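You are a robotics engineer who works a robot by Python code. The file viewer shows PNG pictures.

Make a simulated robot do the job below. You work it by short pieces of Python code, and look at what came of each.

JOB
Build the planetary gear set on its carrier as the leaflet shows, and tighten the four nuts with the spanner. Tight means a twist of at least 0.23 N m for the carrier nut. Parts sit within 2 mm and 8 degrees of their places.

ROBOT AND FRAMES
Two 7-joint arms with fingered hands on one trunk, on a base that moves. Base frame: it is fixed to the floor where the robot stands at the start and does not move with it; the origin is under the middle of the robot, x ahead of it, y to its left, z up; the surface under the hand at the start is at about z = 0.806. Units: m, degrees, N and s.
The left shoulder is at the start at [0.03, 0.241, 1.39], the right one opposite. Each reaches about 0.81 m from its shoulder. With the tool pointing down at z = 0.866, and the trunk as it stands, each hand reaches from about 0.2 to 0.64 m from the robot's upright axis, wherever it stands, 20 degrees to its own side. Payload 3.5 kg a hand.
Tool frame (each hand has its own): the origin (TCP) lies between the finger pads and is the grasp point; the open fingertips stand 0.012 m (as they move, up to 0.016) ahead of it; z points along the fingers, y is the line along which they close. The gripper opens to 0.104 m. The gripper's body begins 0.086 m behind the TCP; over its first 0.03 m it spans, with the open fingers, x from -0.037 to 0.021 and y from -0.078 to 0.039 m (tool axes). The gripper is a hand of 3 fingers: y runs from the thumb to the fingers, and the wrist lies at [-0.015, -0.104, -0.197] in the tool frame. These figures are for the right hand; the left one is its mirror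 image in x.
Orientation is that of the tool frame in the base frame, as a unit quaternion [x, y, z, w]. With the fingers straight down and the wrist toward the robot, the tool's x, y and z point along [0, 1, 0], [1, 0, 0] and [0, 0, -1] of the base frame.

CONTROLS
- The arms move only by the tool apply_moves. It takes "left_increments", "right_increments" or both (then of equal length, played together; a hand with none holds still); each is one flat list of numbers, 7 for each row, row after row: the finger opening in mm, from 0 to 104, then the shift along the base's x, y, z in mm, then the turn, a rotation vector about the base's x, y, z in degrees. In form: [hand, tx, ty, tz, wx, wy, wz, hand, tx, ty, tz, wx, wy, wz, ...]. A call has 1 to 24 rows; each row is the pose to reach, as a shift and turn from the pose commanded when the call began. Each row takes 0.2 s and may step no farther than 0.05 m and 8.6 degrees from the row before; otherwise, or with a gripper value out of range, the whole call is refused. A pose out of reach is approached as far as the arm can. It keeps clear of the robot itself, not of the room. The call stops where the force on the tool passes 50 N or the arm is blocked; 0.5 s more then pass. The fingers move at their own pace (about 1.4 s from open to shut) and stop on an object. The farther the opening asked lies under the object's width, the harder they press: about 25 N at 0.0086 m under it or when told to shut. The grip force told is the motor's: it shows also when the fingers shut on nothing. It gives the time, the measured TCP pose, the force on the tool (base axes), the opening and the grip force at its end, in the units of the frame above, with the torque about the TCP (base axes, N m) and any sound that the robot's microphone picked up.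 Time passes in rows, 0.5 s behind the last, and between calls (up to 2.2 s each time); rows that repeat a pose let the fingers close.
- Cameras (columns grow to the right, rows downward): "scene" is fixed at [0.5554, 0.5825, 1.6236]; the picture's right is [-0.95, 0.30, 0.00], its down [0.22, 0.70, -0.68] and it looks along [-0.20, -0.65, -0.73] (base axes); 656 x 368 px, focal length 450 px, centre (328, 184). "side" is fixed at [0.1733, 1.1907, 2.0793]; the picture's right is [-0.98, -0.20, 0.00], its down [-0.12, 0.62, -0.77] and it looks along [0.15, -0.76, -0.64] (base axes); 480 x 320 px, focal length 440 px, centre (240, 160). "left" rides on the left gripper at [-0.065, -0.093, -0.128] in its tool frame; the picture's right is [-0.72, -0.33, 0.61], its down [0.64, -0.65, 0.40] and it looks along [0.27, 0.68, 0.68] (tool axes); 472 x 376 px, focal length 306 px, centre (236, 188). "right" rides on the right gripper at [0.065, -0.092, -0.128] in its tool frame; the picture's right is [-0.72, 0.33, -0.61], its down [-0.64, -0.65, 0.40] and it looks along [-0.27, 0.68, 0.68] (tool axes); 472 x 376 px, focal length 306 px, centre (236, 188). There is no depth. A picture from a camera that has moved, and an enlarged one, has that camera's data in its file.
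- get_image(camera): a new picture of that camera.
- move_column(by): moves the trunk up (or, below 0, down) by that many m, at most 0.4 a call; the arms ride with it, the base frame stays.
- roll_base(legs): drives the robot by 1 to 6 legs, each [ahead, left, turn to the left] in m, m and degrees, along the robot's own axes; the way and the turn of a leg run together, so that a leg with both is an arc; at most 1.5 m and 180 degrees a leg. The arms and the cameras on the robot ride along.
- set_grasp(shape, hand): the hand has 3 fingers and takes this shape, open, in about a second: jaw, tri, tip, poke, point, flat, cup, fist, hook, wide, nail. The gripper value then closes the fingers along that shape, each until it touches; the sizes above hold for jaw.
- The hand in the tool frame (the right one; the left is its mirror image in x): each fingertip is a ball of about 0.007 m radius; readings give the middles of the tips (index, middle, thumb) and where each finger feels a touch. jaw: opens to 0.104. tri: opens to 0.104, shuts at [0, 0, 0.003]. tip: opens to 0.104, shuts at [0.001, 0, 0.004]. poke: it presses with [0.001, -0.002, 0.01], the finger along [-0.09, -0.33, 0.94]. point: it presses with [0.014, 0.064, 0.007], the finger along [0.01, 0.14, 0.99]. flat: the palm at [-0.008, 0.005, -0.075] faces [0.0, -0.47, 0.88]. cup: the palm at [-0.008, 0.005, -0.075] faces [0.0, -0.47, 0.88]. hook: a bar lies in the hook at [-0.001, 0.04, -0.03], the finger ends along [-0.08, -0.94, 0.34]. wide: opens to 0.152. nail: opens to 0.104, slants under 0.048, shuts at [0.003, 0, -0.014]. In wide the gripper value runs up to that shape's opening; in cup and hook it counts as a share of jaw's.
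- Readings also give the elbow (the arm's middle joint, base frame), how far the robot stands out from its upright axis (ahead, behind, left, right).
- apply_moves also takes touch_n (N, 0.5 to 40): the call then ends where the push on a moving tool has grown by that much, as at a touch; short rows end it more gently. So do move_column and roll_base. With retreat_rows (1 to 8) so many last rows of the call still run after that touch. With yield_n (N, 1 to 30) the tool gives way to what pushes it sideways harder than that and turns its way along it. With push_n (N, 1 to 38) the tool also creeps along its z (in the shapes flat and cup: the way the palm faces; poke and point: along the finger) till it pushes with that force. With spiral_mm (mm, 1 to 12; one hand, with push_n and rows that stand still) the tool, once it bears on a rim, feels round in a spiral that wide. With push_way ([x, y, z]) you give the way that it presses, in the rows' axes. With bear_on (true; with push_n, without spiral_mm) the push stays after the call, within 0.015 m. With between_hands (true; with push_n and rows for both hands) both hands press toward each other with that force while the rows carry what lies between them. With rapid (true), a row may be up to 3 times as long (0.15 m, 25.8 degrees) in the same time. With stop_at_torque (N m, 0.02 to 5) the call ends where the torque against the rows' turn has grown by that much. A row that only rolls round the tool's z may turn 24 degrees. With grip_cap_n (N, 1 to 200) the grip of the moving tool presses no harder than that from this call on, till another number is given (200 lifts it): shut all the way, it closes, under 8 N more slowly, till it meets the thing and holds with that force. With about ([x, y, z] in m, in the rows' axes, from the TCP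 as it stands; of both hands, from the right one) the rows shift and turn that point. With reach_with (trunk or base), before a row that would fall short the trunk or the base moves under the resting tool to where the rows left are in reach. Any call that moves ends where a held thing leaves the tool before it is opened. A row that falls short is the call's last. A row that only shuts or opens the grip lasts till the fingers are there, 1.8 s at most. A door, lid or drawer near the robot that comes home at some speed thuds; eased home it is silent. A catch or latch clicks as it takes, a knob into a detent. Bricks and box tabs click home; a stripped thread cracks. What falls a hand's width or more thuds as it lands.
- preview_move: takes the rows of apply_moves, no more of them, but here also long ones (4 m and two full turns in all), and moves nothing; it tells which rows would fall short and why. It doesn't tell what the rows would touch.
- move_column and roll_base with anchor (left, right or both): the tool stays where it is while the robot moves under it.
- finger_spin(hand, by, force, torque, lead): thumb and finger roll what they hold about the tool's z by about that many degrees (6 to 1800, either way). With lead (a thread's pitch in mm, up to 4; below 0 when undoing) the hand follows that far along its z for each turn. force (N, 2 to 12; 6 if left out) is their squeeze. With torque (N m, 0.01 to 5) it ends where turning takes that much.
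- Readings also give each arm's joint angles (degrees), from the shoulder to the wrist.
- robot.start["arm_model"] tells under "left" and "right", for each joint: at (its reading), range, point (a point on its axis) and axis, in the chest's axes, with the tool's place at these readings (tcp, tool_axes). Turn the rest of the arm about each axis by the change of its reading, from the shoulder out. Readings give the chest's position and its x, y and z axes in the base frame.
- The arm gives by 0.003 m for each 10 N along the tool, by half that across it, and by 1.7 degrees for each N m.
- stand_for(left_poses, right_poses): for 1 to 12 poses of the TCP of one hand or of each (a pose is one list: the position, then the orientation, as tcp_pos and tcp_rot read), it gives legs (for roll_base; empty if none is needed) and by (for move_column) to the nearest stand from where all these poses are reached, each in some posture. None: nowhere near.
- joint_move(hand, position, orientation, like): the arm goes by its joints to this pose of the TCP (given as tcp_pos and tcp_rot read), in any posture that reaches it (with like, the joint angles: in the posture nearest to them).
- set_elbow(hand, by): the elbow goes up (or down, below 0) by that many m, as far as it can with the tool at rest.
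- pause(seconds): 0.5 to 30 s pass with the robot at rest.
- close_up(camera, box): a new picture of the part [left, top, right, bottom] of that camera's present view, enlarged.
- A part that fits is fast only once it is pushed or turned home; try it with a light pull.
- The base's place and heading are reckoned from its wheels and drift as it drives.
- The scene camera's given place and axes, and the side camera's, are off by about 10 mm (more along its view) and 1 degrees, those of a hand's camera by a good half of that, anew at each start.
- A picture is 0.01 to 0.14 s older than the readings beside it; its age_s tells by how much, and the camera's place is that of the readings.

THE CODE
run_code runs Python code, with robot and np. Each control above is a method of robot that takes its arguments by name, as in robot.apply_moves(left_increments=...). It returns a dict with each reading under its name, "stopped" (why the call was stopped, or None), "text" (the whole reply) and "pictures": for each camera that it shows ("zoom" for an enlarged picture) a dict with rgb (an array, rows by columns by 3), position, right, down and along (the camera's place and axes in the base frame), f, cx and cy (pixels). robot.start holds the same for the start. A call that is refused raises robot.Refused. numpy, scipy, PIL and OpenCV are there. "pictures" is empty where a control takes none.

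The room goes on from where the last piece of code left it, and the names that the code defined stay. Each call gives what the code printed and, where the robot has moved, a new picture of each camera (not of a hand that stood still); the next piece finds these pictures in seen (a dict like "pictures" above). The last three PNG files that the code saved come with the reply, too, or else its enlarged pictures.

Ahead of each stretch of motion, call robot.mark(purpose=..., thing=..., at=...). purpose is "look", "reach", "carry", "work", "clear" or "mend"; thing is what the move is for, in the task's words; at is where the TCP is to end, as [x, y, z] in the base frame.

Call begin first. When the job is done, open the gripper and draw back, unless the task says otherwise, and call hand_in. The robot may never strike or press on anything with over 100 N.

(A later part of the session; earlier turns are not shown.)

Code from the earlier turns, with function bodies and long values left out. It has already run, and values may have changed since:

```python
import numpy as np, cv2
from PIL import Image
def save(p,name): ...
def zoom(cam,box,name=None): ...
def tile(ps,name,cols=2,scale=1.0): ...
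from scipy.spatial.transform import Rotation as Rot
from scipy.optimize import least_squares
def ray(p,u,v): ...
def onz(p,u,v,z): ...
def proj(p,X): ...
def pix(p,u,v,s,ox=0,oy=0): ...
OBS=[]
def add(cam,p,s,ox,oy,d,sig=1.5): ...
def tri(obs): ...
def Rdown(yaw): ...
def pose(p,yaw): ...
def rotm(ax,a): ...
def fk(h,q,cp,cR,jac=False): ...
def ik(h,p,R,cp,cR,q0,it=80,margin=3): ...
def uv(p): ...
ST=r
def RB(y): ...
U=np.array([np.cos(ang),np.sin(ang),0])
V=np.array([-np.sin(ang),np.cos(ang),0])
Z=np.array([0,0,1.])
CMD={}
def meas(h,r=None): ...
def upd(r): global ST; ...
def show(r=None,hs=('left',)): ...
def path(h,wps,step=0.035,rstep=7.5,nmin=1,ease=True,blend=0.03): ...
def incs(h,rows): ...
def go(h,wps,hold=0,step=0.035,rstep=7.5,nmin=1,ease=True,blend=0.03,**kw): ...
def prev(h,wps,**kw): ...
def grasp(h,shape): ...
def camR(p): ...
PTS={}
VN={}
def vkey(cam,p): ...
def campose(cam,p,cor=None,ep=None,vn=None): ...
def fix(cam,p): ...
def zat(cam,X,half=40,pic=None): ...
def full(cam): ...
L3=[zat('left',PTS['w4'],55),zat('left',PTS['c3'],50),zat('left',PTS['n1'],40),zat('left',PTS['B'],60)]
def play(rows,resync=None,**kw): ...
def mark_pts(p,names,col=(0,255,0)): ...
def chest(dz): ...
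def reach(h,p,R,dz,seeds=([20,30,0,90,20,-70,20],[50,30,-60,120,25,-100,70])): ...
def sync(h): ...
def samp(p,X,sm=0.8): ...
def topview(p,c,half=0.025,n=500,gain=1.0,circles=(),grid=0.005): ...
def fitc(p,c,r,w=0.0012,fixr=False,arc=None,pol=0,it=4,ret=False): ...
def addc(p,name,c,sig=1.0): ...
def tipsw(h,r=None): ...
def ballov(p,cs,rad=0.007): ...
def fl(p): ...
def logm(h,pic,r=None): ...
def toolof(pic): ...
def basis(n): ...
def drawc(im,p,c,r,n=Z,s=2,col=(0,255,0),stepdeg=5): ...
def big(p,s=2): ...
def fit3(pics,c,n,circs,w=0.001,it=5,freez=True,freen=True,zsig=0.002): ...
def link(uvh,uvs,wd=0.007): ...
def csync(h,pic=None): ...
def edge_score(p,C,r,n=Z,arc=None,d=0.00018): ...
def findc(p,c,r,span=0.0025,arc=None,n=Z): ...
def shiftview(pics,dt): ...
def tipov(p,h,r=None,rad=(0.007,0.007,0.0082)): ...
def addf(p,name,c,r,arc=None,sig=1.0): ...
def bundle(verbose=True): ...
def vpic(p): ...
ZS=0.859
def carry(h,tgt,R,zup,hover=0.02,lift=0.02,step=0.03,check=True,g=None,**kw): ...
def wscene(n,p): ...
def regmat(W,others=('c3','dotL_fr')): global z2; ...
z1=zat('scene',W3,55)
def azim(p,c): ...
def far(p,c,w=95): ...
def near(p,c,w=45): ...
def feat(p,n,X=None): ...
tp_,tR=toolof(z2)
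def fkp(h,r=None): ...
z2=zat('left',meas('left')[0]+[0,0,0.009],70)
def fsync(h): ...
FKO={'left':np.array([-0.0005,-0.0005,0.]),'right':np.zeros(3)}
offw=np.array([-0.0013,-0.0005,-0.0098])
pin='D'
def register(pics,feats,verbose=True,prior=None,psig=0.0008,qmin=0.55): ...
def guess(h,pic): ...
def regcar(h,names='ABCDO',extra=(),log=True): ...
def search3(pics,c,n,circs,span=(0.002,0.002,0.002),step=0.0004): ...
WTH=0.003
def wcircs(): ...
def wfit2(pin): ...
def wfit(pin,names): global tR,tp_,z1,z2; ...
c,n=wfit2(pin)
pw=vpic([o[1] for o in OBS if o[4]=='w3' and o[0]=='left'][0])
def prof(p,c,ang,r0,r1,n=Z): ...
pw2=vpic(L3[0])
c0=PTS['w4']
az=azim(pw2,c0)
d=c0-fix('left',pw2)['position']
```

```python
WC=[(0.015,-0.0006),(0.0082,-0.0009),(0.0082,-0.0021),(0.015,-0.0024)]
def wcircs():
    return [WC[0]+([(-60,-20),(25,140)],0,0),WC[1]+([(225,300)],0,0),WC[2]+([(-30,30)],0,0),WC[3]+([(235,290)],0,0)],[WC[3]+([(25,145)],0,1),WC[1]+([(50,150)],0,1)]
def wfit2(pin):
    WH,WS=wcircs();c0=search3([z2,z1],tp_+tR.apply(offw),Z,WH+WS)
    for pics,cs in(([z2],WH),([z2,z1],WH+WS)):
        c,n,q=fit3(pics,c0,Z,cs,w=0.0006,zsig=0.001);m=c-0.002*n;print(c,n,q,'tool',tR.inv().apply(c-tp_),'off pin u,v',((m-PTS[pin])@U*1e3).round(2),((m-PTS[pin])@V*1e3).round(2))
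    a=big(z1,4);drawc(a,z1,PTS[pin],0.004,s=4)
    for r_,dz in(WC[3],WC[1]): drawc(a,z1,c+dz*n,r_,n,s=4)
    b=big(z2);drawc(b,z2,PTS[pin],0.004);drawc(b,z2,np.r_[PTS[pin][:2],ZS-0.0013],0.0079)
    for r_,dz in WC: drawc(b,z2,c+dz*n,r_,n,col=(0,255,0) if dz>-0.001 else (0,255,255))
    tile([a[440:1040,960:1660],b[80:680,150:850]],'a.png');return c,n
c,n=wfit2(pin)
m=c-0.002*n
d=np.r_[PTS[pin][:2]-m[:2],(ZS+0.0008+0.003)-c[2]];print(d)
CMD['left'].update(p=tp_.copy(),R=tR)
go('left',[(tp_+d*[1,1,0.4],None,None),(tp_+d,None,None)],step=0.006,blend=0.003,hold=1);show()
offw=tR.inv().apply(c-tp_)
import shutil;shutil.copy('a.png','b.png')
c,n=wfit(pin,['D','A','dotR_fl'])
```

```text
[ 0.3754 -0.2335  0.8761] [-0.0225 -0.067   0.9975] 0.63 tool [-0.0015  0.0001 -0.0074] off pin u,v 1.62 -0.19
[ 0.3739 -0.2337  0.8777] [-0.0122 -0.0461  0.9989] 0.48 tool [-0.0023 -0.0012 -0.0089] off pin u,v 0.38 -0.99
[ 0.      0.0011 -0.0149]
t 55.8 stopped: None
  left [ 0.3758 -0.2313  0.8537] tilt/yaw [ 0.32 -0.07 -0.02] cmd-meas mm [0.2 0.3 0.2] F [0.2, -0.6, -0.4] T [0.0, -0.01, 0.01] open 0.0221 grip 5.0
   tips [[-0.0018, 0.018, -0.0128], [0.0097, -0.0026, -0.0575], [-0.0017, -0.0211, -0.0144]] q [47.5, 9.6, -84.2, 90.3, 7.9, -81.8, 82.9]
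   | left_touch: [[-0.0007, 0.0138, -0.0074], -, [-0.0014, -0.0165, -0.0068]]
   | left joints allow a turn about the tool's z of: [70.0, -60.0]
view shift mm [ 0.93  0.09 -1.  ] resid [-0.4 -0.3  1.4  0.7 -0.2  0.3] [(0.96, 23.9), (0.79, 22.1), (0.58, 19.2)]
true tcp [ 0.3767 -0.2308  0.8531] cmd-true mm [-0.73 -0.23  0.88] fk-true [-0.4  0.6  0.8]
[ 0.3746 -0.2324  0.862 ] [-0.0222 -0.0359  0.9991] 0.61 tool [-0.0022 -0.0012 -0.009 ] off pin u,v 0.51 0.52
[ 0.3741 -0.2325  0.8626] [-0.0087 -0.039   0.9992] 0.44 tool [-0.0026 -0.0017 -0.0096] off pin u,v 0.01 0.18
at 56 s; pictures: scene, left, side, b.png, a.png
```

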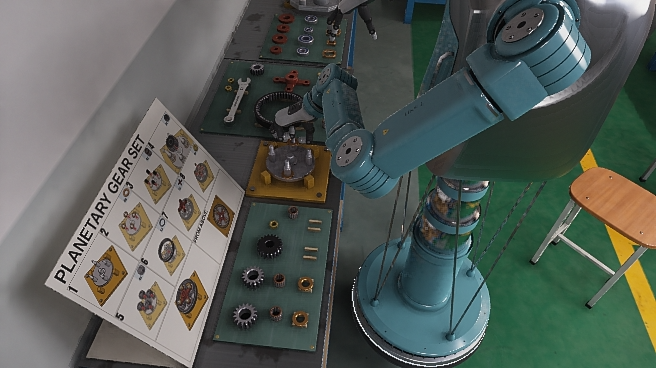

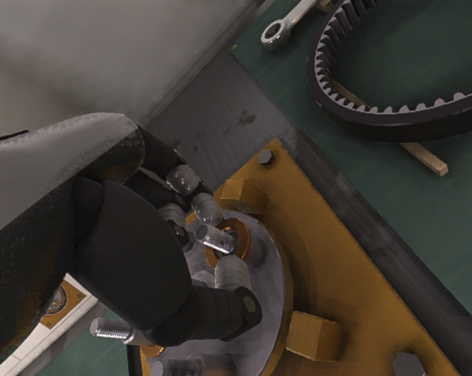

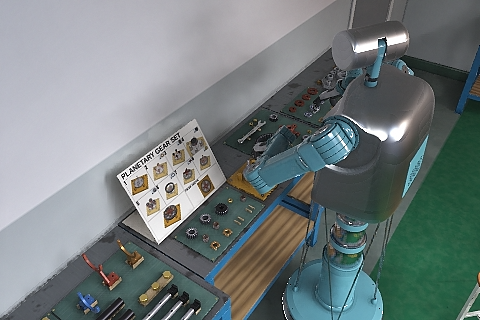

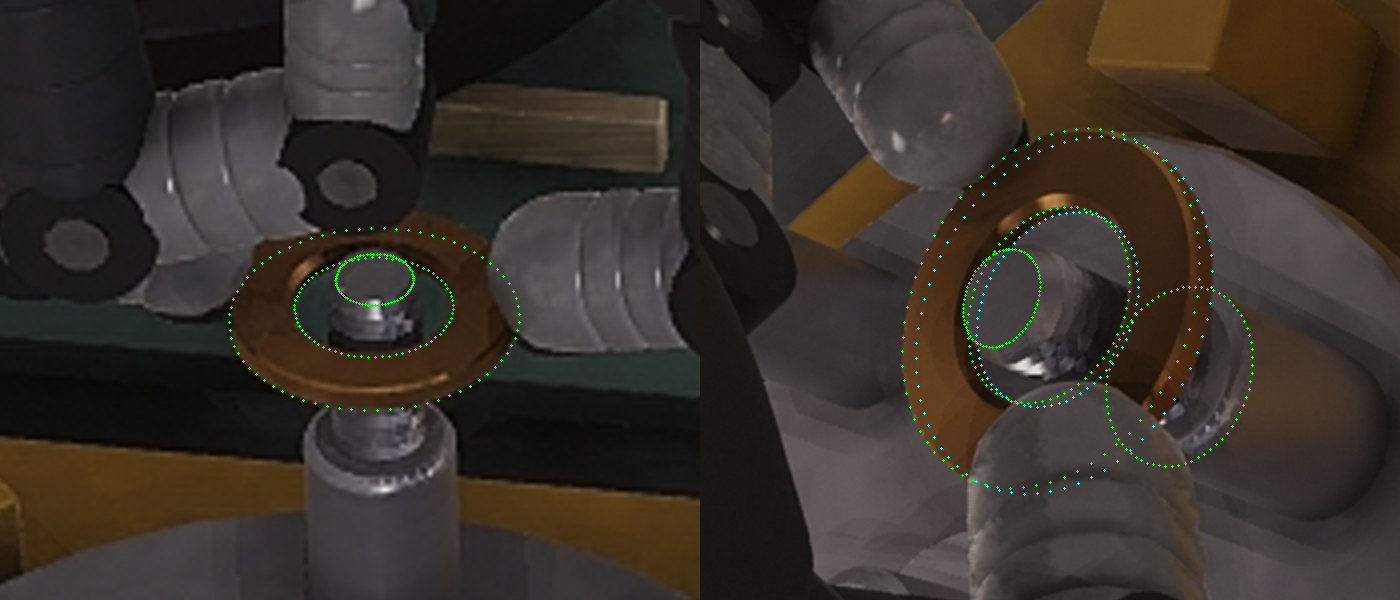

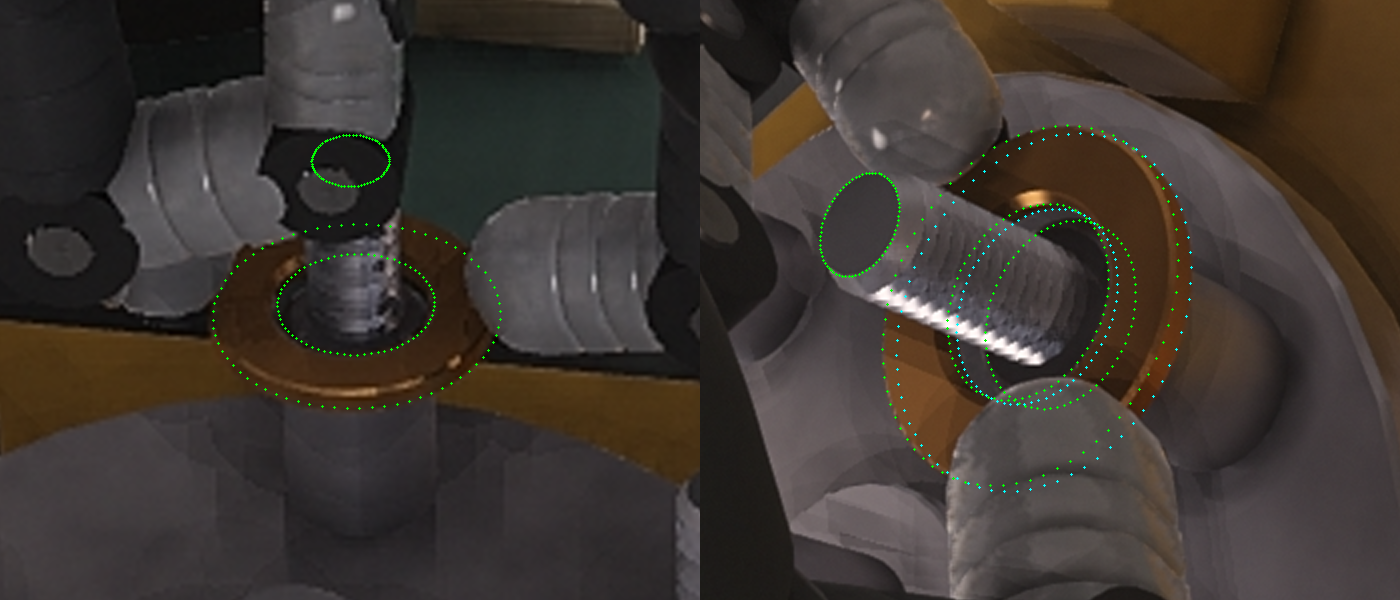

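```python
CMD['left'].update(p=tp_.copy(),R=tR)
robot.mark(purpose="clear",thing="washer",at=fl(tp_+[0,0,0.035]))
go('left',[(None,None,40)]);show()
z1=zat('scene',PTS[pin]-[0,0,0.03],55);z2=zat('left',PTS[pin]-[0,0,0.03],70)
tile([big(z1,3)[300:850,650:1350],big(z2)[100:650,150:850]],'a.png')
```

```text
t 57.0 stopped: None
  left [ 0.3756 -0.2312  0.8539] tilt/yaw [ 0.32 -0.07 -0.02] cmd-meas mm [ 1.1  0.4 -0.8] F [-0.8, 0.1, 0.0] T [0.03, 0.0, 0.03] open 0.0402 grip 0.0
   tips [[-0.0006, 0.0269, -0.0141], [0.009, -0.0037, -0.0471], [-0.0008, -0.0292, -0.0147]] q [47.5, 9.6, -84.1, 90.4, 7.9, -81.8, 82.9]
   | left_mean force: [0.08, 0.02, -0.15]
   | right_mean force: [0.02, 0.04, -0.03]
   | left joints allow a turn about the tool's z of: [70.0, -60.0]
at 57 s; pictures: scene, left, side, a.png
```

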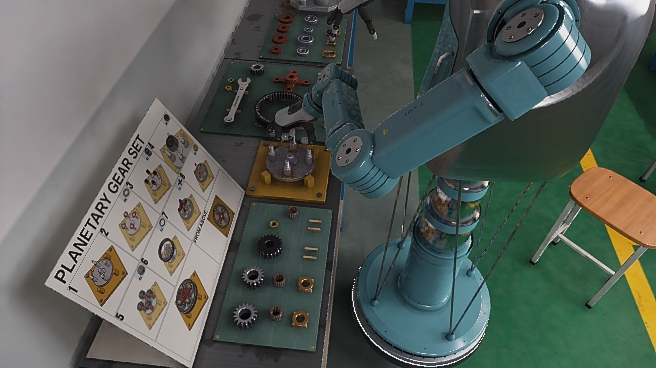

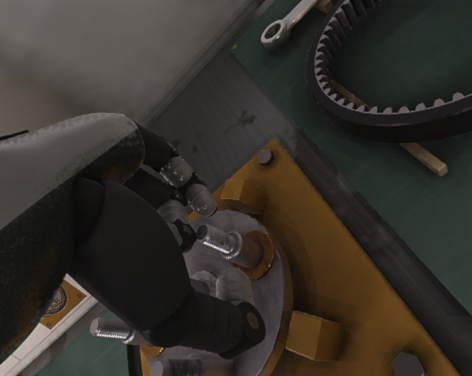

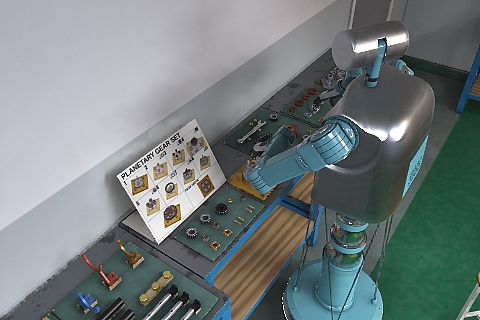

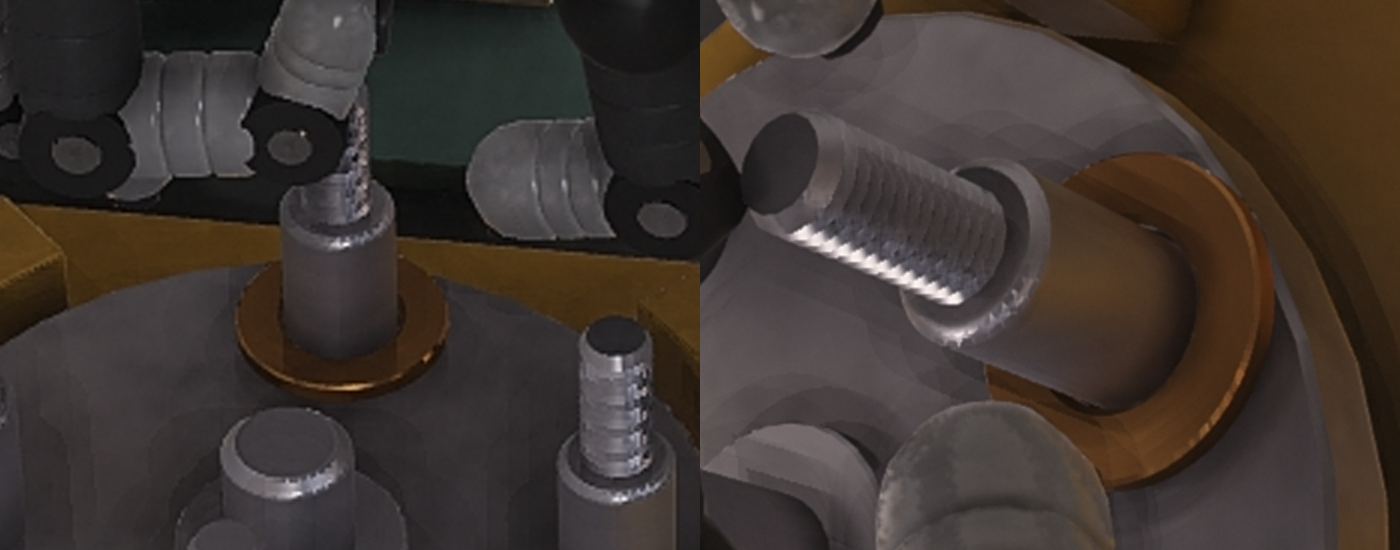

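```python
def travel(h,tgt,R,zup,g=None,lift=0.03,step=0.04,**kw):
    p0=CMD[h]['p'];d=tgt-p0;L=np.linalg.norm(d[:2]);f=min(0.35,0.09/L)
    w=[(np.r_[p0[:2],max(zup,p0[2]+0.004)],None,None),(np.r_[p0[:2]+d[:2]*f,zup],Rot.from_rotvec((R*CMD[h]['R'].inv()).as_rotvec()*f)*CMD[h]['R'],g),(tgt+[0,0,lift],R,g),(tgt,R,g)]
    rows=path(h,w,step=step,blend=0.015)
    t=robot.preview_move(**{h+'_increments':incs(h,[rows[int(i)] for i in np.linspace(0,len(rows)-1,min(24,len(rows)))])})['text']
    if 'every row' not in t: raise RuntimeError(t)
    return go(h,w,step=step,blend=0.015,**kw)
def pick_washer(n):
    global z2
    W=PTS[n];tgt=np.r_[(W-RB(0).apply([-0.0014,-0.0008,0]))[:2],0.8077]
    robot.mark(purpose="reach",thing="washer",at=fl(tgt))
    travel('left',tgt+[0,0,0.009],RB(0),0.888,g=40,lift=0.03,hold=1)
    z2=zat('left',W,70);logm('left',z2)
    g_=guess('left',z2);register([z2],[feat(z2,n)],prior=g_,psig=0.0005);p,R=toolof(z2);print('guess',g_,'true',p,'fk',fkp('left'))
    CMD['left'].update(p=p.copy(),R=R)
    go('left',[(tgt,RB(0),40)],step=0.006);print('fk',fkp('left'),'tgt',tgt)
    z2=zat('left',W,70);logm('left',z2);g_=guess('left',z2);register([z2],[feat(z2,n)],prior=g_,psig=0.0005);p,R=toolof(z2)
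    o=R.inv().apply(W-p);print('washer in tool',o)
    return o
o=pick_washer('w2')
def close_lift():
    global z2
    go('left',[(None,None,0)],grip_cap_n=5);show()
    z2=zat('left',meas('left')[0]+[0,0,0.009],70)
    Image.fromarray(big(z2)[100:700,150:850]).save('a.png')
if abs(o[0]+0.0014)<0.001 and abs(o[1]+0.0008)<0.0015 and -0.0103<o[2]<-0.008: close_lift()
```

```text
view shift mm [-0.75  0.06 -0.53] resid [ 0.2 -0. ] [(0.73, 23.5)]
guess [0.4476 0.1354 0.8175] true [0.4469 0.1355 0.817 ] fk [0.4479 0.1356 0.818 ]
fk [0.4535 0.1332 0.8125] tgt [0.45   0.1347 0.8077]
view shift mm [-1.33  0.19 -0.67] resid [ 0.2 -0.1] [(0.75, 22.3)]
washer in tool [-0.0003 -0.0029 -0.0052]
at 61 s; pictures: scene, left, side, 239_zoom.png, 241_zoom.png
```

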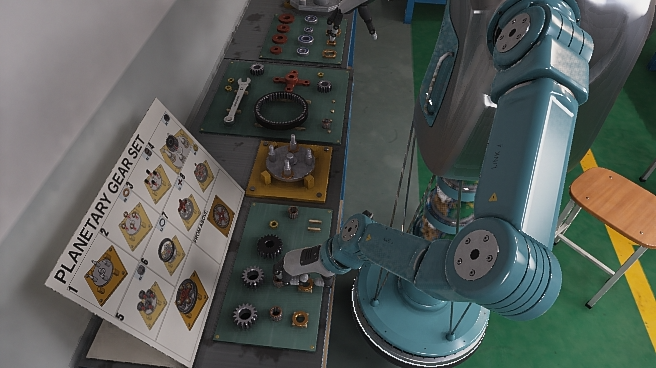

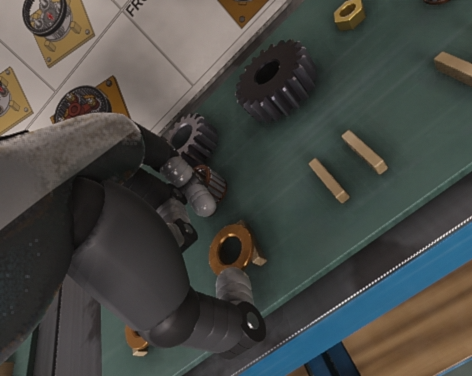

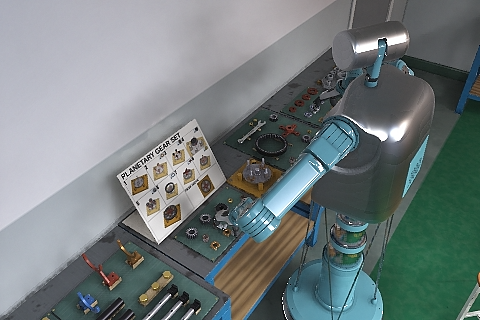

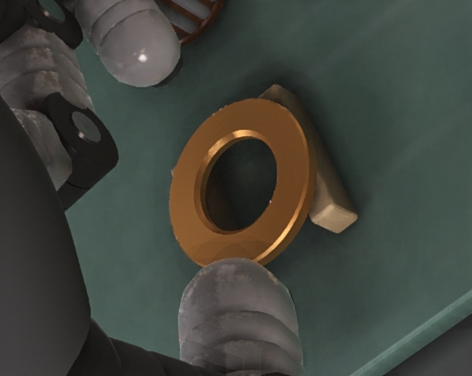

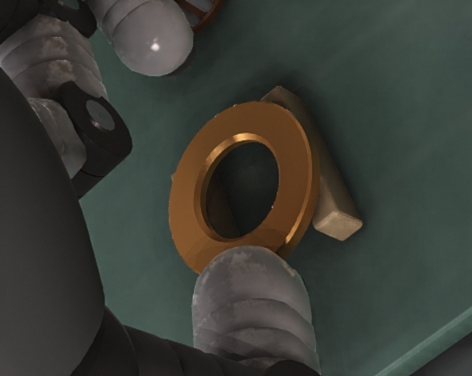

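```python
show()
z1=zat('scene',PTS['c2'],55);z3=zat('side',PTS['c2'],40);z2=zat('left',PTS['c2'],60)
a=big(z1);drawc(a,z1,PTS['c2'],0.011);b=big(z2);drawc(b,z2,PTS['c2'],0.011)
Image.fromarray(a).save('a.png');Image.fromarray(b).save('b.png');Image.fromarray(big(z3)).save('c.png')
for n in('c1','c2','pl1','pl2','w1'): print(n,uv(PTS[n]-PTS['w2']))
```

```text
t 61.1 stopped: None
  left [0.4525 0.1328 0.8113] tilt/yaw [-0.64 -0.69 -0.18] cmd-meas mm [-2.5  1.9 -3.6] F [-1.5, 1.2, 8.1] T [-0.14, -0.3, 0.04] open 0.0406 grip 0.2
   tips [[-0.001, 0.0264, -0.0135], [0.009, -0.0037, -0.0471], [-0.0008, -0.0292, -0.0147]] q [31.6, 71.1, -82.0, 111.4, -3.6, -39.9, 90.3]
   | left_touch: [[-0.0011, 0.0405, -0.0122], -, -]
   | left joints allow a turn about the tool's z of: [310.0, -140.0]
c1 [0.0469 0.0702 0.0084]
c2 [ 0.053  -0.0003  0.0084]
pl1 [ 0.1064 -0.002   0.0087]
pl2 [0.1035 0.0823 0.0087]
w1 [0.0001 0.0752 0.    ]
at 61 s; pictures: a.png, b.png, c.png
```

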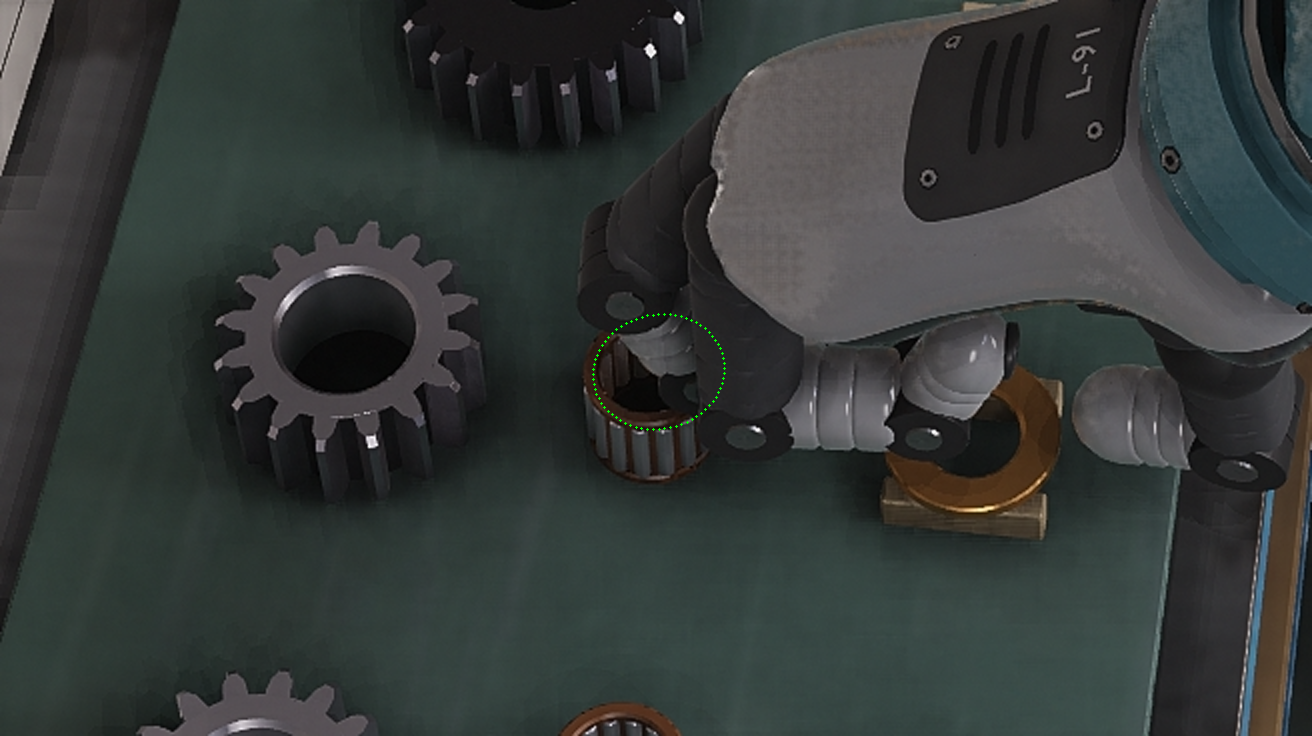

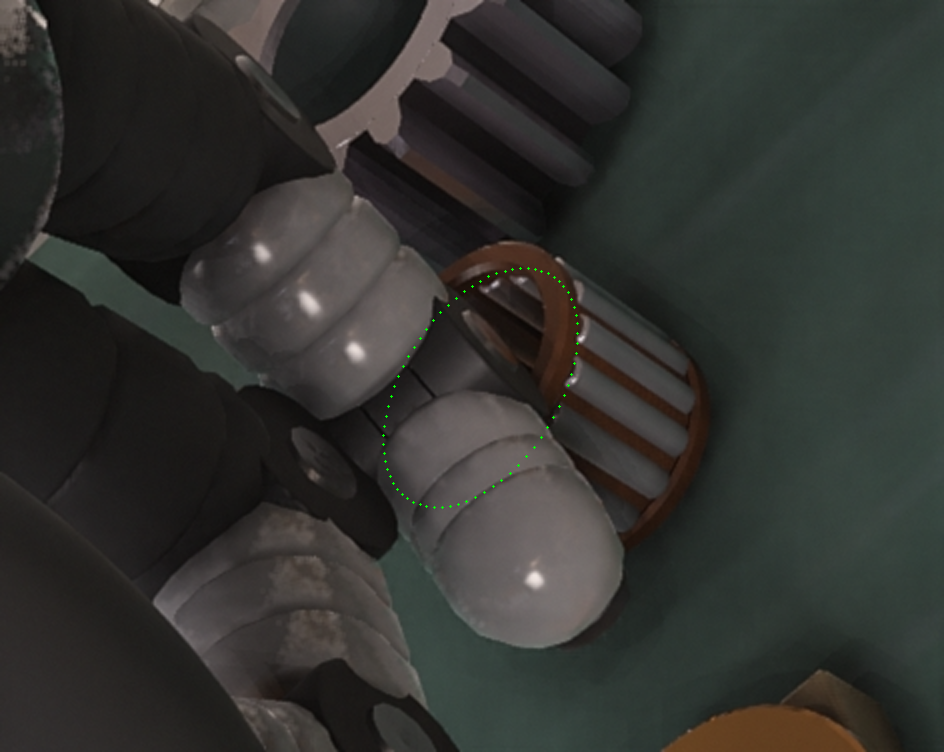

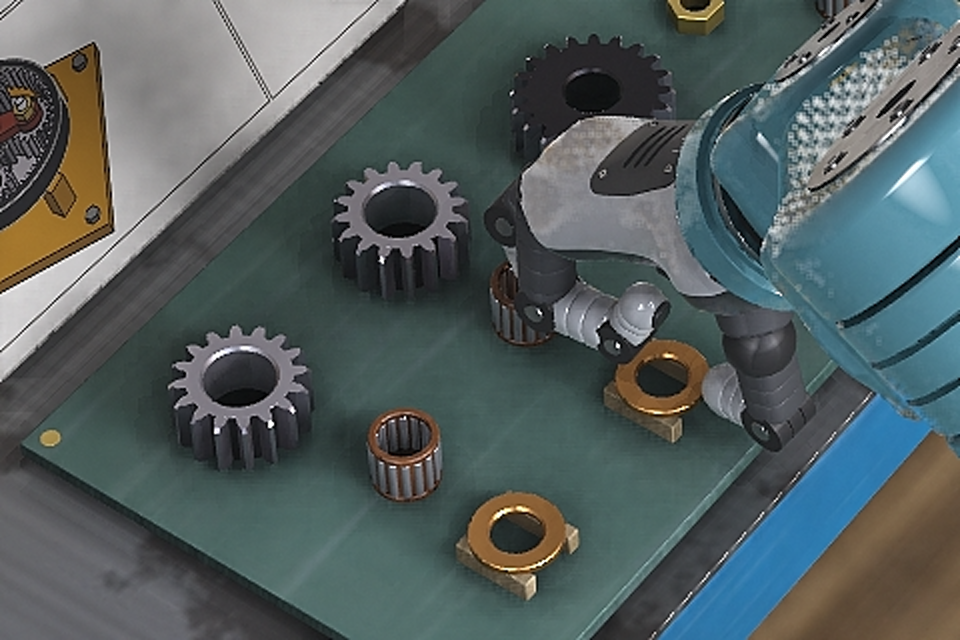

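```python
W=PTS['w2'];R9=RB(-90)
tgt=np.r_[(W-R9.apply([-0.0014,-0.0008,0]))[:2],0.8077]
robot.mark(purpose="mend",thing="washer",at=fl(tgt))
p0=CMD['left']['p']
w=[(p0+[0,0,0.022],None,None),(tgt+[0,0,0.026],RB(-65),None),(tgt+[0,0,0.018],R9,None),(tgt+[0,0,0.009],R9,None)]
if 'every row' in prev('left',w,step=0.015,blend=0.006):
    go('left',w,step=0.015,blend=0.006,hold=1);show()
    z2=zat('left',W,70);logm('left',z2)
    g_=guess('left',z2);print(toolof(z2)[0],meas('left')[0],fkp('left'))
    register([z2],[feat(z2,'w2')],prior=g_,psig=0.0005);p,R=toolof(z2);print('guess',g_,'true',p,'fk',fkp('left'))
    z1=zat('scene',PTS['c2'],55);a=big(z1);drawc(a,z1,PTS['c2'],0.011);Image.fromarray(a).save('a.png')
    b=big(z2);drawc(b,z2,W-0.0006*Z,0.015);Image.fromarray(b).save('b.png')
```

```text
preview: every row is in reach
left fingertips at the last pose, as now bent (base frame): [[0.44, 0.108, 0.832], [0.461, 0.131, 0.866], [0.462, 0.157, 0.833]]
t 65.0 stopped: None
  left [0.4522 0.1307 0.8183] tilt/yaw [  0.05   0.22 -90.23] cmd-meas mm [-2.6  1.8 -1.6] F [0.7, -0.4, -0.4] T [0.0, 0.0, 0.03] open 0.0404 grip 0.1
   tips [[-0.0006, 0.0267, -0.0128], [0.009, -0.0037, -0.0471], [-0.0008, -0.0292, -0.0147]] q [82.7, 58.2, -136.2, 81.7, -22.0, 36.5, 59.1]
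   | left joints allow a turn about the tool's z of: [230.0, -220.0]
[0.4524 0.1304 0.8183] [0.4522 0.1307 0.8183] [0.4518 0.132  0.8198]
view shift mm [-0.42  1.74 -1.38] resid [ 0.1 -0.2] [(0.72, 15.2)]
guess [0.4518 0.131  0.819 ] true [0.4514 0.1328 0.8177] fk [0.4518 0.132  0.8198]
at 65 s; pictures: scene, left, side, a.png, b.png
```

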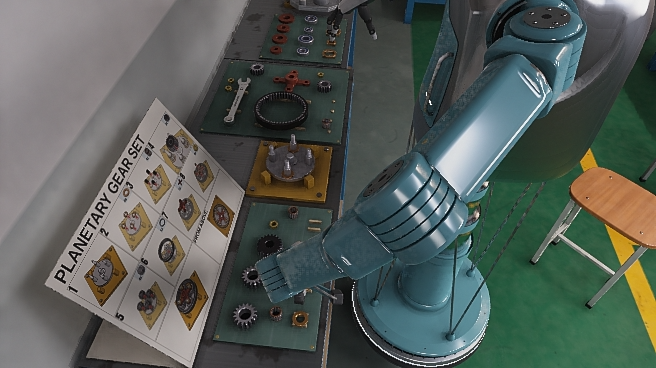

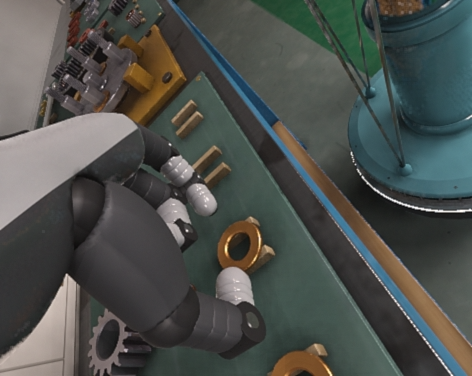

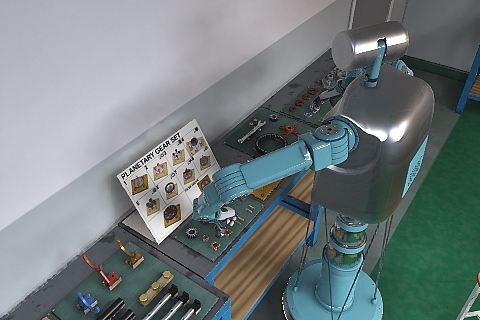

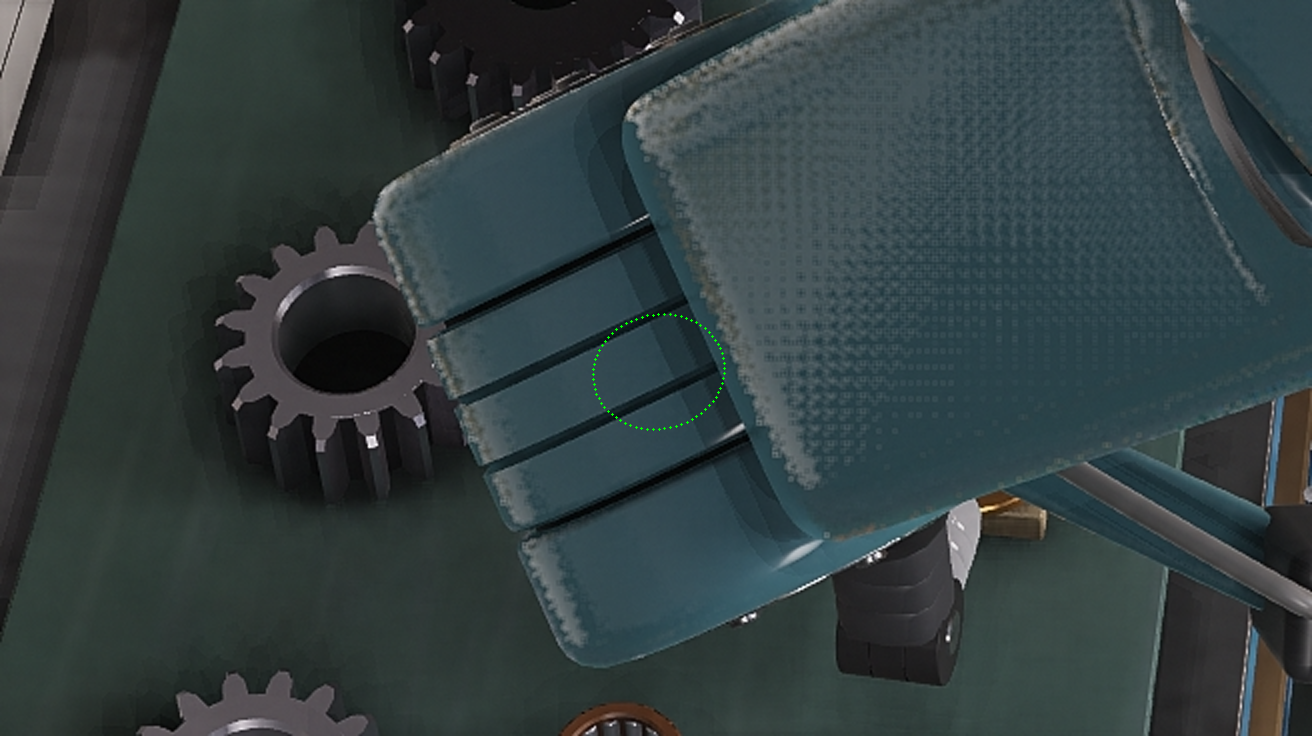

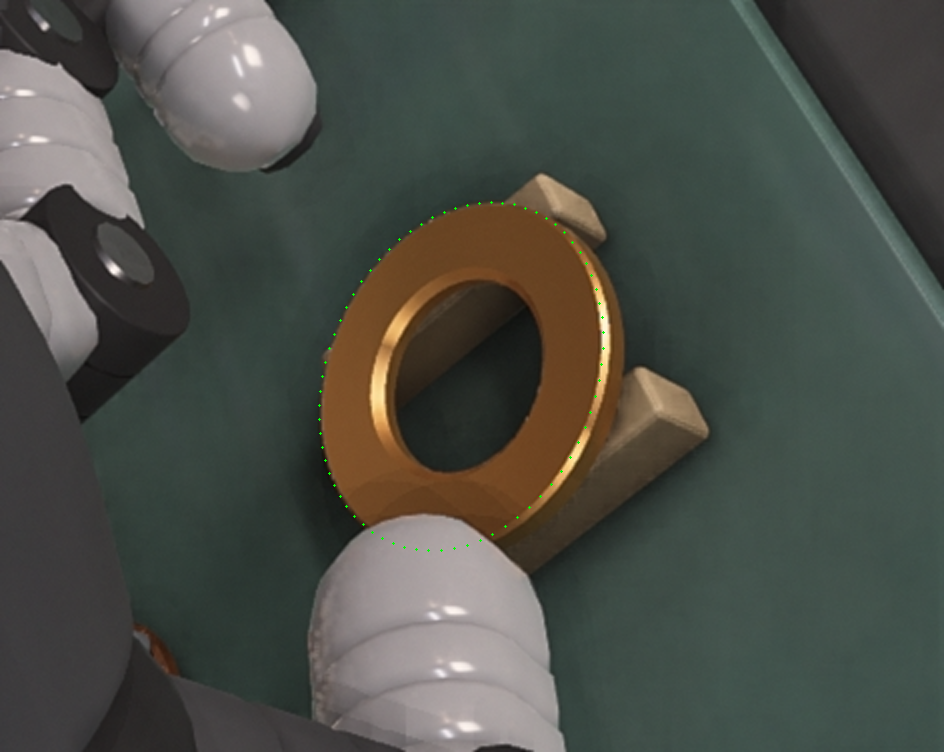

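```python
names=['w2','w1','dotL_nr','C','D']
zs={n:zat('left',PTS[n],70 if n=='w2' else 42) for n in names}
fs=[feat(zs[n],n) for n in names]
register(list(zs.values()),fs,prior=p,psig=0.002);z2=zs['w2'];p,R=toolof(z2);print(p,R.inv().apply(W-p))
ims=[]
for f_ in fs[1:]:
    im=big(f_[0],1.5);drawc(im,f_[0],f_[1],f_[2],s=1.5);ims.append(im)
tile(ims,'a.png')
for n,f_ in zip(names,fs): addf(f_[0],n,f_[1],f_[2],f_[3] if len(f_)>3 else None)
PT0={k:v.copy() for k,v in PTS.items()}
bundle(['A','O','w1','w2','dotL_nr'])
z2v=vpic(z2);p,R=toolof(z2v);print(p,R.inv().apply(PTS['w2']-p))
```

```text
skip [0.479 0.202 0.816] 0.28 9.1
  skip [ 0.343 -0.036  0.806] 0.49 15.4
  skip [ 0.351 -0.173  0.881] 0.32 13.9
  skip [ 0.374 -0.233  0.881] 0.24 9.6
view shift mm [ 0.05 -0.08  0.08] resid [-0.  0.] [(0.75, 23.0)]
[0.4515 0.1327 0.8177] [-0.003   0.0001  0.0011]
weak w1 0.28
weak C 0.26
weak D 0.18
rms 0.4 big: []
tip res [-2.  -0.8 -0.7  0.3  1.1 -0.3  1.1  0.6 -0.7  0.9 -0.3 -0.3 -0.   0.2  0.8  0.2  0.9  1. ]
scene [-15.4   8.4   5.4] [-0.1   1.52 -0.58] sd [2.7 2.2 2.4] [0.12 0.15 0.12]
left [ 3.8  0.4 -5.8] [ 0.21  0.31 -0.23] sd [0.6 0.5 0.7] [0.1  0.12 0.11]
right [-1.9  3.6 -1.7] [ 0.3  -0.09 -0.16] sd [1.6 1.3 1.5] [0.18 0.16 0.15]
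ep {0: array([ 0.    , -0.0001, -0.0066])} view noise max 1.65 0.04
A [ 0.4103 -0.1507  0.8814] [0.6 0.5 0.6]
O [ 0.3921 -0.1918  0.8565] [0.6 0.5 0.6]
dotL_nr [ 0.343  -0.0365  0.8061] [0.5 0.6 0.6]
w1 [0.4794 0.2016 0.8168] [0.8 0.8 0.7]
w2 [0.4488 0.1329 0.8168] [0.6 0.7 0.7]
[0.4521 0.131  0.8173] [-0.0037 -0.0003  0.0005]
at 65 s; pictures: a.png
```

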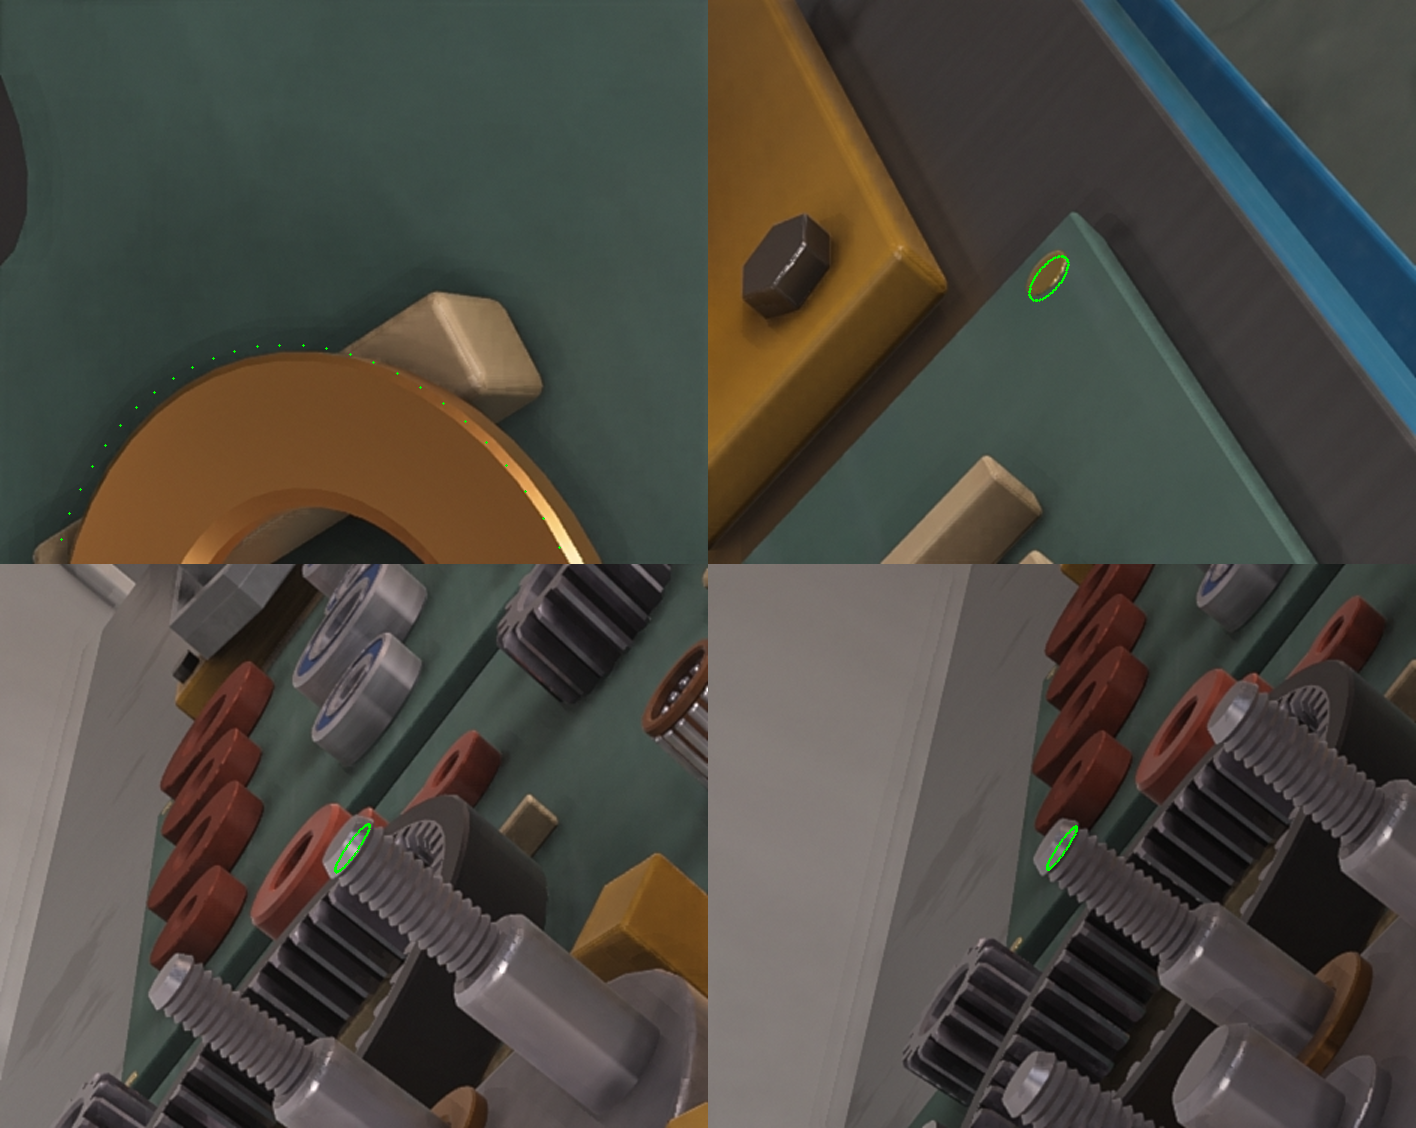

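```python
add('left',zs['C'],1.5,0,564,dict(C=(344,841)),sig=2);add('left',zs['D'],1.5,708,564,dict(D=(1052,841)),sig=2)
add('left',zs['dotL_nr'],1.5,708,0,dict(b_nl=(775,259)),sig=2)
a_=azim(zs['w1'],PTS['w1']);c1,s=findc(zs['w1'],PTS['w1']-0.0005*Z,0.0149,arc=[(-150,-25)]);c2,r2,q=fitc(zs['w1'],c1,0.0149,w=0.0005,fixr=True,arc=[(-150,-25)]);print(c2-PTS['w1'],q)
if q>0.5: addc(zs['w1'],'w1',c2+0.0005*Z,3)
VSIG=np.r_[.0007,.0007,.0007,.0015,.0015,.0015]
bundle(['A','O','w1','w2','dotL_nr'])
z2v=vpic(z2);p,R=toolof(z2v);print(p,R.inv().apply(PTS['w2']-p),VN[vkey('left',z2)])
```

```text
[-0.0011  0.002  -0.0005] 0.6
rms 0.39 big: []
tip res [-1.9 -0.9 -0.6  0.3  1.1 -0.3  1.1  0.5 -0.7  0.9 -0.3 -0.3 -0.   0.2  0.7  0.2  0.9  1. ]
scene [-15.4   8.5   5.2] [-0.1   1.52 -0.57] sd [2.6 2.2 2.4] [0.11 0.15 0.12]
left [ 3.6  0.4 -5.8] [ 0.21  0.37 -0.22] sd [0.5 0.5 0.7] [0.11 0.1  0.11]
right [-1.8  3.7 -2.1] [ 0.25 -0.09 -0.16] sd [1.6 1.3 1.5] [0.18 0.17 0.16]
ep {0: array([ 0.0003,  0.    , -0.0064])} view noise max 1.73 0.07
A [ 0.4102 -0.1506  0.8816] [0.6 0.5 0.6]
O [ 0.392  -0.1917  0.8566] [0.6 0.5 0.6]
dotL_nr [ 0.3429 -0.0364  0.806 ] [0.5 0.5 0.5]
w1 [0.4792 0.2018 0.8168] [0.7 0.7 0.7]
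w2 [0.449  0.1328 0.8168] [0.6 0.7 0.7]
[0.4522 0.131  0.8173] [-0.0037 -0.0003  0.0005] [ 0.0007 -0.0017 -0.0005  0.0009 -0.0003 -0.0007]
at 65 s; pictures: none, as the robot has not moved
```

```python
ZT=float(PTS['A'][2]);ZS=ZT-0.0225;ZD=ZT-0.0455
W=PTS['w2'];CMD['left'].update(p=p.copy(),R=R)
f0=fkp('left')
tgt=W-R9.apply([-0.0014,-0.0008,-0.0091])
robot.mark(purpose="reach",thing="washer",at=fl(tgt))
go('left',[(tgt,R9,40)],step=0.005,touch_n=3);show();print('moved',fkp('left')-f0,'wanted',tgt-p)
g_=p+fkp('left')-f0
z2=zat('left',W,70);logm('left',z2);register([z2],[feat(z2,'w2')],prior=g_,psig=0.0005);p,R=toolof(z2)
o=R.inv().apply(W-p);print('washer in tool',o)
if not ST['stopped'] and abs(o[0]+0.0014)<0.001 and abs(o[1]+0.0008)<0.0015 and -0.0103<o[2]<-0.008: close_lift()
```

```text
t 66.2 stopped: None
  left [0.4495 0.1333 0.8087] tilt/yaw [  0.05   0.22 -90.11] cmd-meas mm [ 0.4 -1.8 -1. ] F [-0.5, -0.3, -0.6] T [0.03, 0.0, 0.03] open 0.0404 grip 0.1
   tips [[-0.0006, 0.0267, -0.0128], [0.009, -0.0037, -0.0471], [-0.0008, -0.0292, -0.0147]] q [75.1, 59.4, -126.8, 79.8, -28.8, 37.7, 62.5]
   | left joints allow a turn about the tool's z of: [220.0, -230.0]
moved [-0.0031  0.0012 -0.0124] wanted [-0.0023  0.0005 -0.0096]
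view shift mm [ 0.78 -0.86  2.18] resid [-0.2  0.2] [(0.72, 20.2)]
washer in tool [-0.0015 -0.001  -0.0098]
t 67.7 stopped: None
  left [0.449  0.1327 0.8083] tilt/yaw [  0.11  -0.02 -90.11] cmd-meas mm [ 0.9 -1.2 -0.6] F [-0.4, 0.0, 1.4] T [0.01, 0.04, -0.01] open 0.0228 grip 5.4
   tips [[-0.0029, 0.0183, -0.0127], [0.0096, -0.0045, -0.051], [-0.0018, -0.0222, -0.0137]] q [75.1, 59.3, -126.8, 79.8, -28.7, 37.6, 62.4]
   | left_mean force: [-0.1, 0.01, 0.56]
   | left_touch: [[-0.0011, 0.0128, -0.0073], -, [-0.0009, -0.0157, -0.0067]]
   | right_mean force: [0.31, -0.02, 0.01]
   | left joints allow a turn about the tool's z of: [220.0, -230.0]
at 68 s; pictures: scene, left, side, a.png
```

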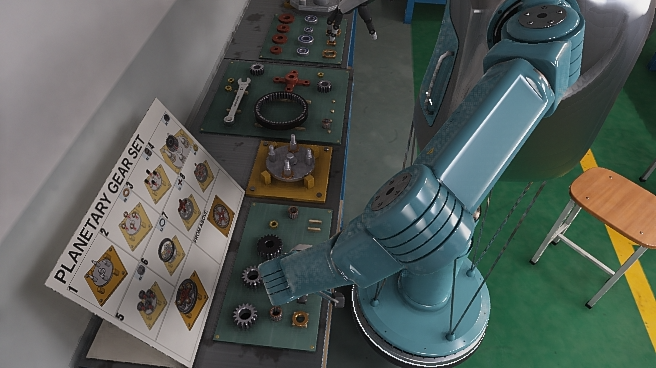

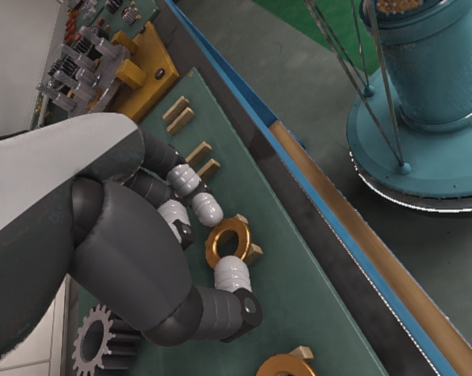

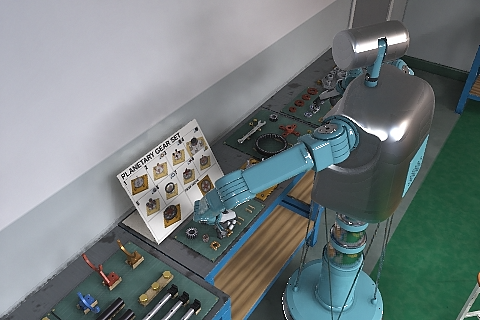

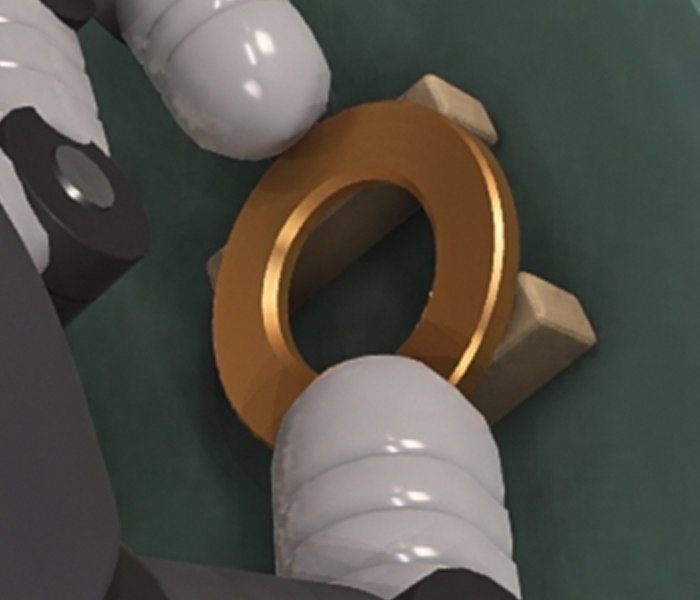

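```python
CMD['left'].update(p=p.copy(),R=R)
offw=np.array([-0.0018,-0.0010,-0.0095])
pin='B'
tgt=np.r_[PTS[pin][:2],ZT-0.003]-R9.apply(offw)
robot.mark(purpose="carry",thing="washer",at=fl(tgt+[0,0,-0.015]))
def guess(h,pic): return 0.2*(fkp(h)+FKO[h])+0.4*(toolof(pic)[0]+meas(h)[0])
c=CMD['left']
carry('left',tgt,R9,0.894,lift=0.022,step=0.028);show()
def wfit1(pin,names,yaw):
    global z2,tp_,tR
    c0=meas('left')[0]+CMD['left']['R'].apply(offw)
    z2=zat('left',c0,70);tp_,tR=regcar('left',names,[z2])
    WH=[ci[:2]+([(a+yaw,b+yaw) for a,b in ci[2]],)+ci[3:] for ci in wcircs()[0]]
    c0=search3([z2],tp_+tR.apply(offw),Z,WH,span=(0.0025,0.0025,0))
    for zs_ in(0.002,0.00003):
        c,n,q=fit3([z2],c0,Z,WH,w=0.0006,zsig=zs_);m=c-0.002*n;print(c,n,q,'tool',tR.inv().apply(c-tp_),'off pin u,v',((m-PTS[pin])@U*1e3).round(2),((m-PTS[pin])@V*1e3).round(2))
    b=big(z2);drawc(b,z2,PTS[pin],0.004);drawc(b,z2,np.r_[PTS[pin][:2],ZS-0.0013],0.0079)
    for r_,dz in WC: drawc(b,z2,c+dz*n,r_,n,col=(0,255,0) if dz>-0.001 else (0,255,255))
    Image.fromarray(b[80:680,150:850]).save('a.png');return c,n
if not ST['stopped']: c,n=wfit1(pin,'ABCDO',-90)
```

```text
t 71.7 stopped: None
  left [ 0.4332 -0.212   0.8697] tilt/yaw [ -0.07  -0.34 -90.11] cmd-meas mm [ 1.2  0.4 -0.6] F [-0.1, -0.1, -0.4] T [0.01, 0.0, -0.04] open 0.0221 grip 4.7
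   tips [[-0.0029, 0.0183, -0.0127], [0.0083, -0.003, -0.0577], [-0.002, -0.0205, -0.0147]] q [82.3, 14.9, -120.7, 66.8, -43.4, 30.8, 110.5]
   | left_touch: [[-0.0007, 0.0137, -0.0066], -, [-0.0018, -0.0156, -0.0067]]
   | left joints allow a turn about the tool's z of: [40.0, -20.0]
view shift mm [ 0.04 -0.27 -1.28] resid [-0.2  0.4 -0.1 -1.9  0.2  1.2 -0.4  0.7  0.5  0.4] [(0.64, 16.1), (0.84, 22.2), (0.84, 21.3), (0.77, 18.9), (0.84, 17.4)]
true tcp [ 0.4338 -0.2127  0.869 ] cmd-true mm [0.59 1.06 0.06] fk-true [0.  1.4 2.7]
[ 0.4322 -0.2115  0.8766] [-0.0186  0.0158  0.9997] 0.68 tool [-0.0019 -0.0004 -0.0076] off pin u,v -0.18 -1.76
[ 0.4321 -0.2096  0.8785] [0.0025 0.0109 0.9999] 0.56 tool [-0.0028 -0.0021 -0.0095] off pin u,v -1.08 -0.07
at 72 s; pictures: scene, left, side, a.png
```

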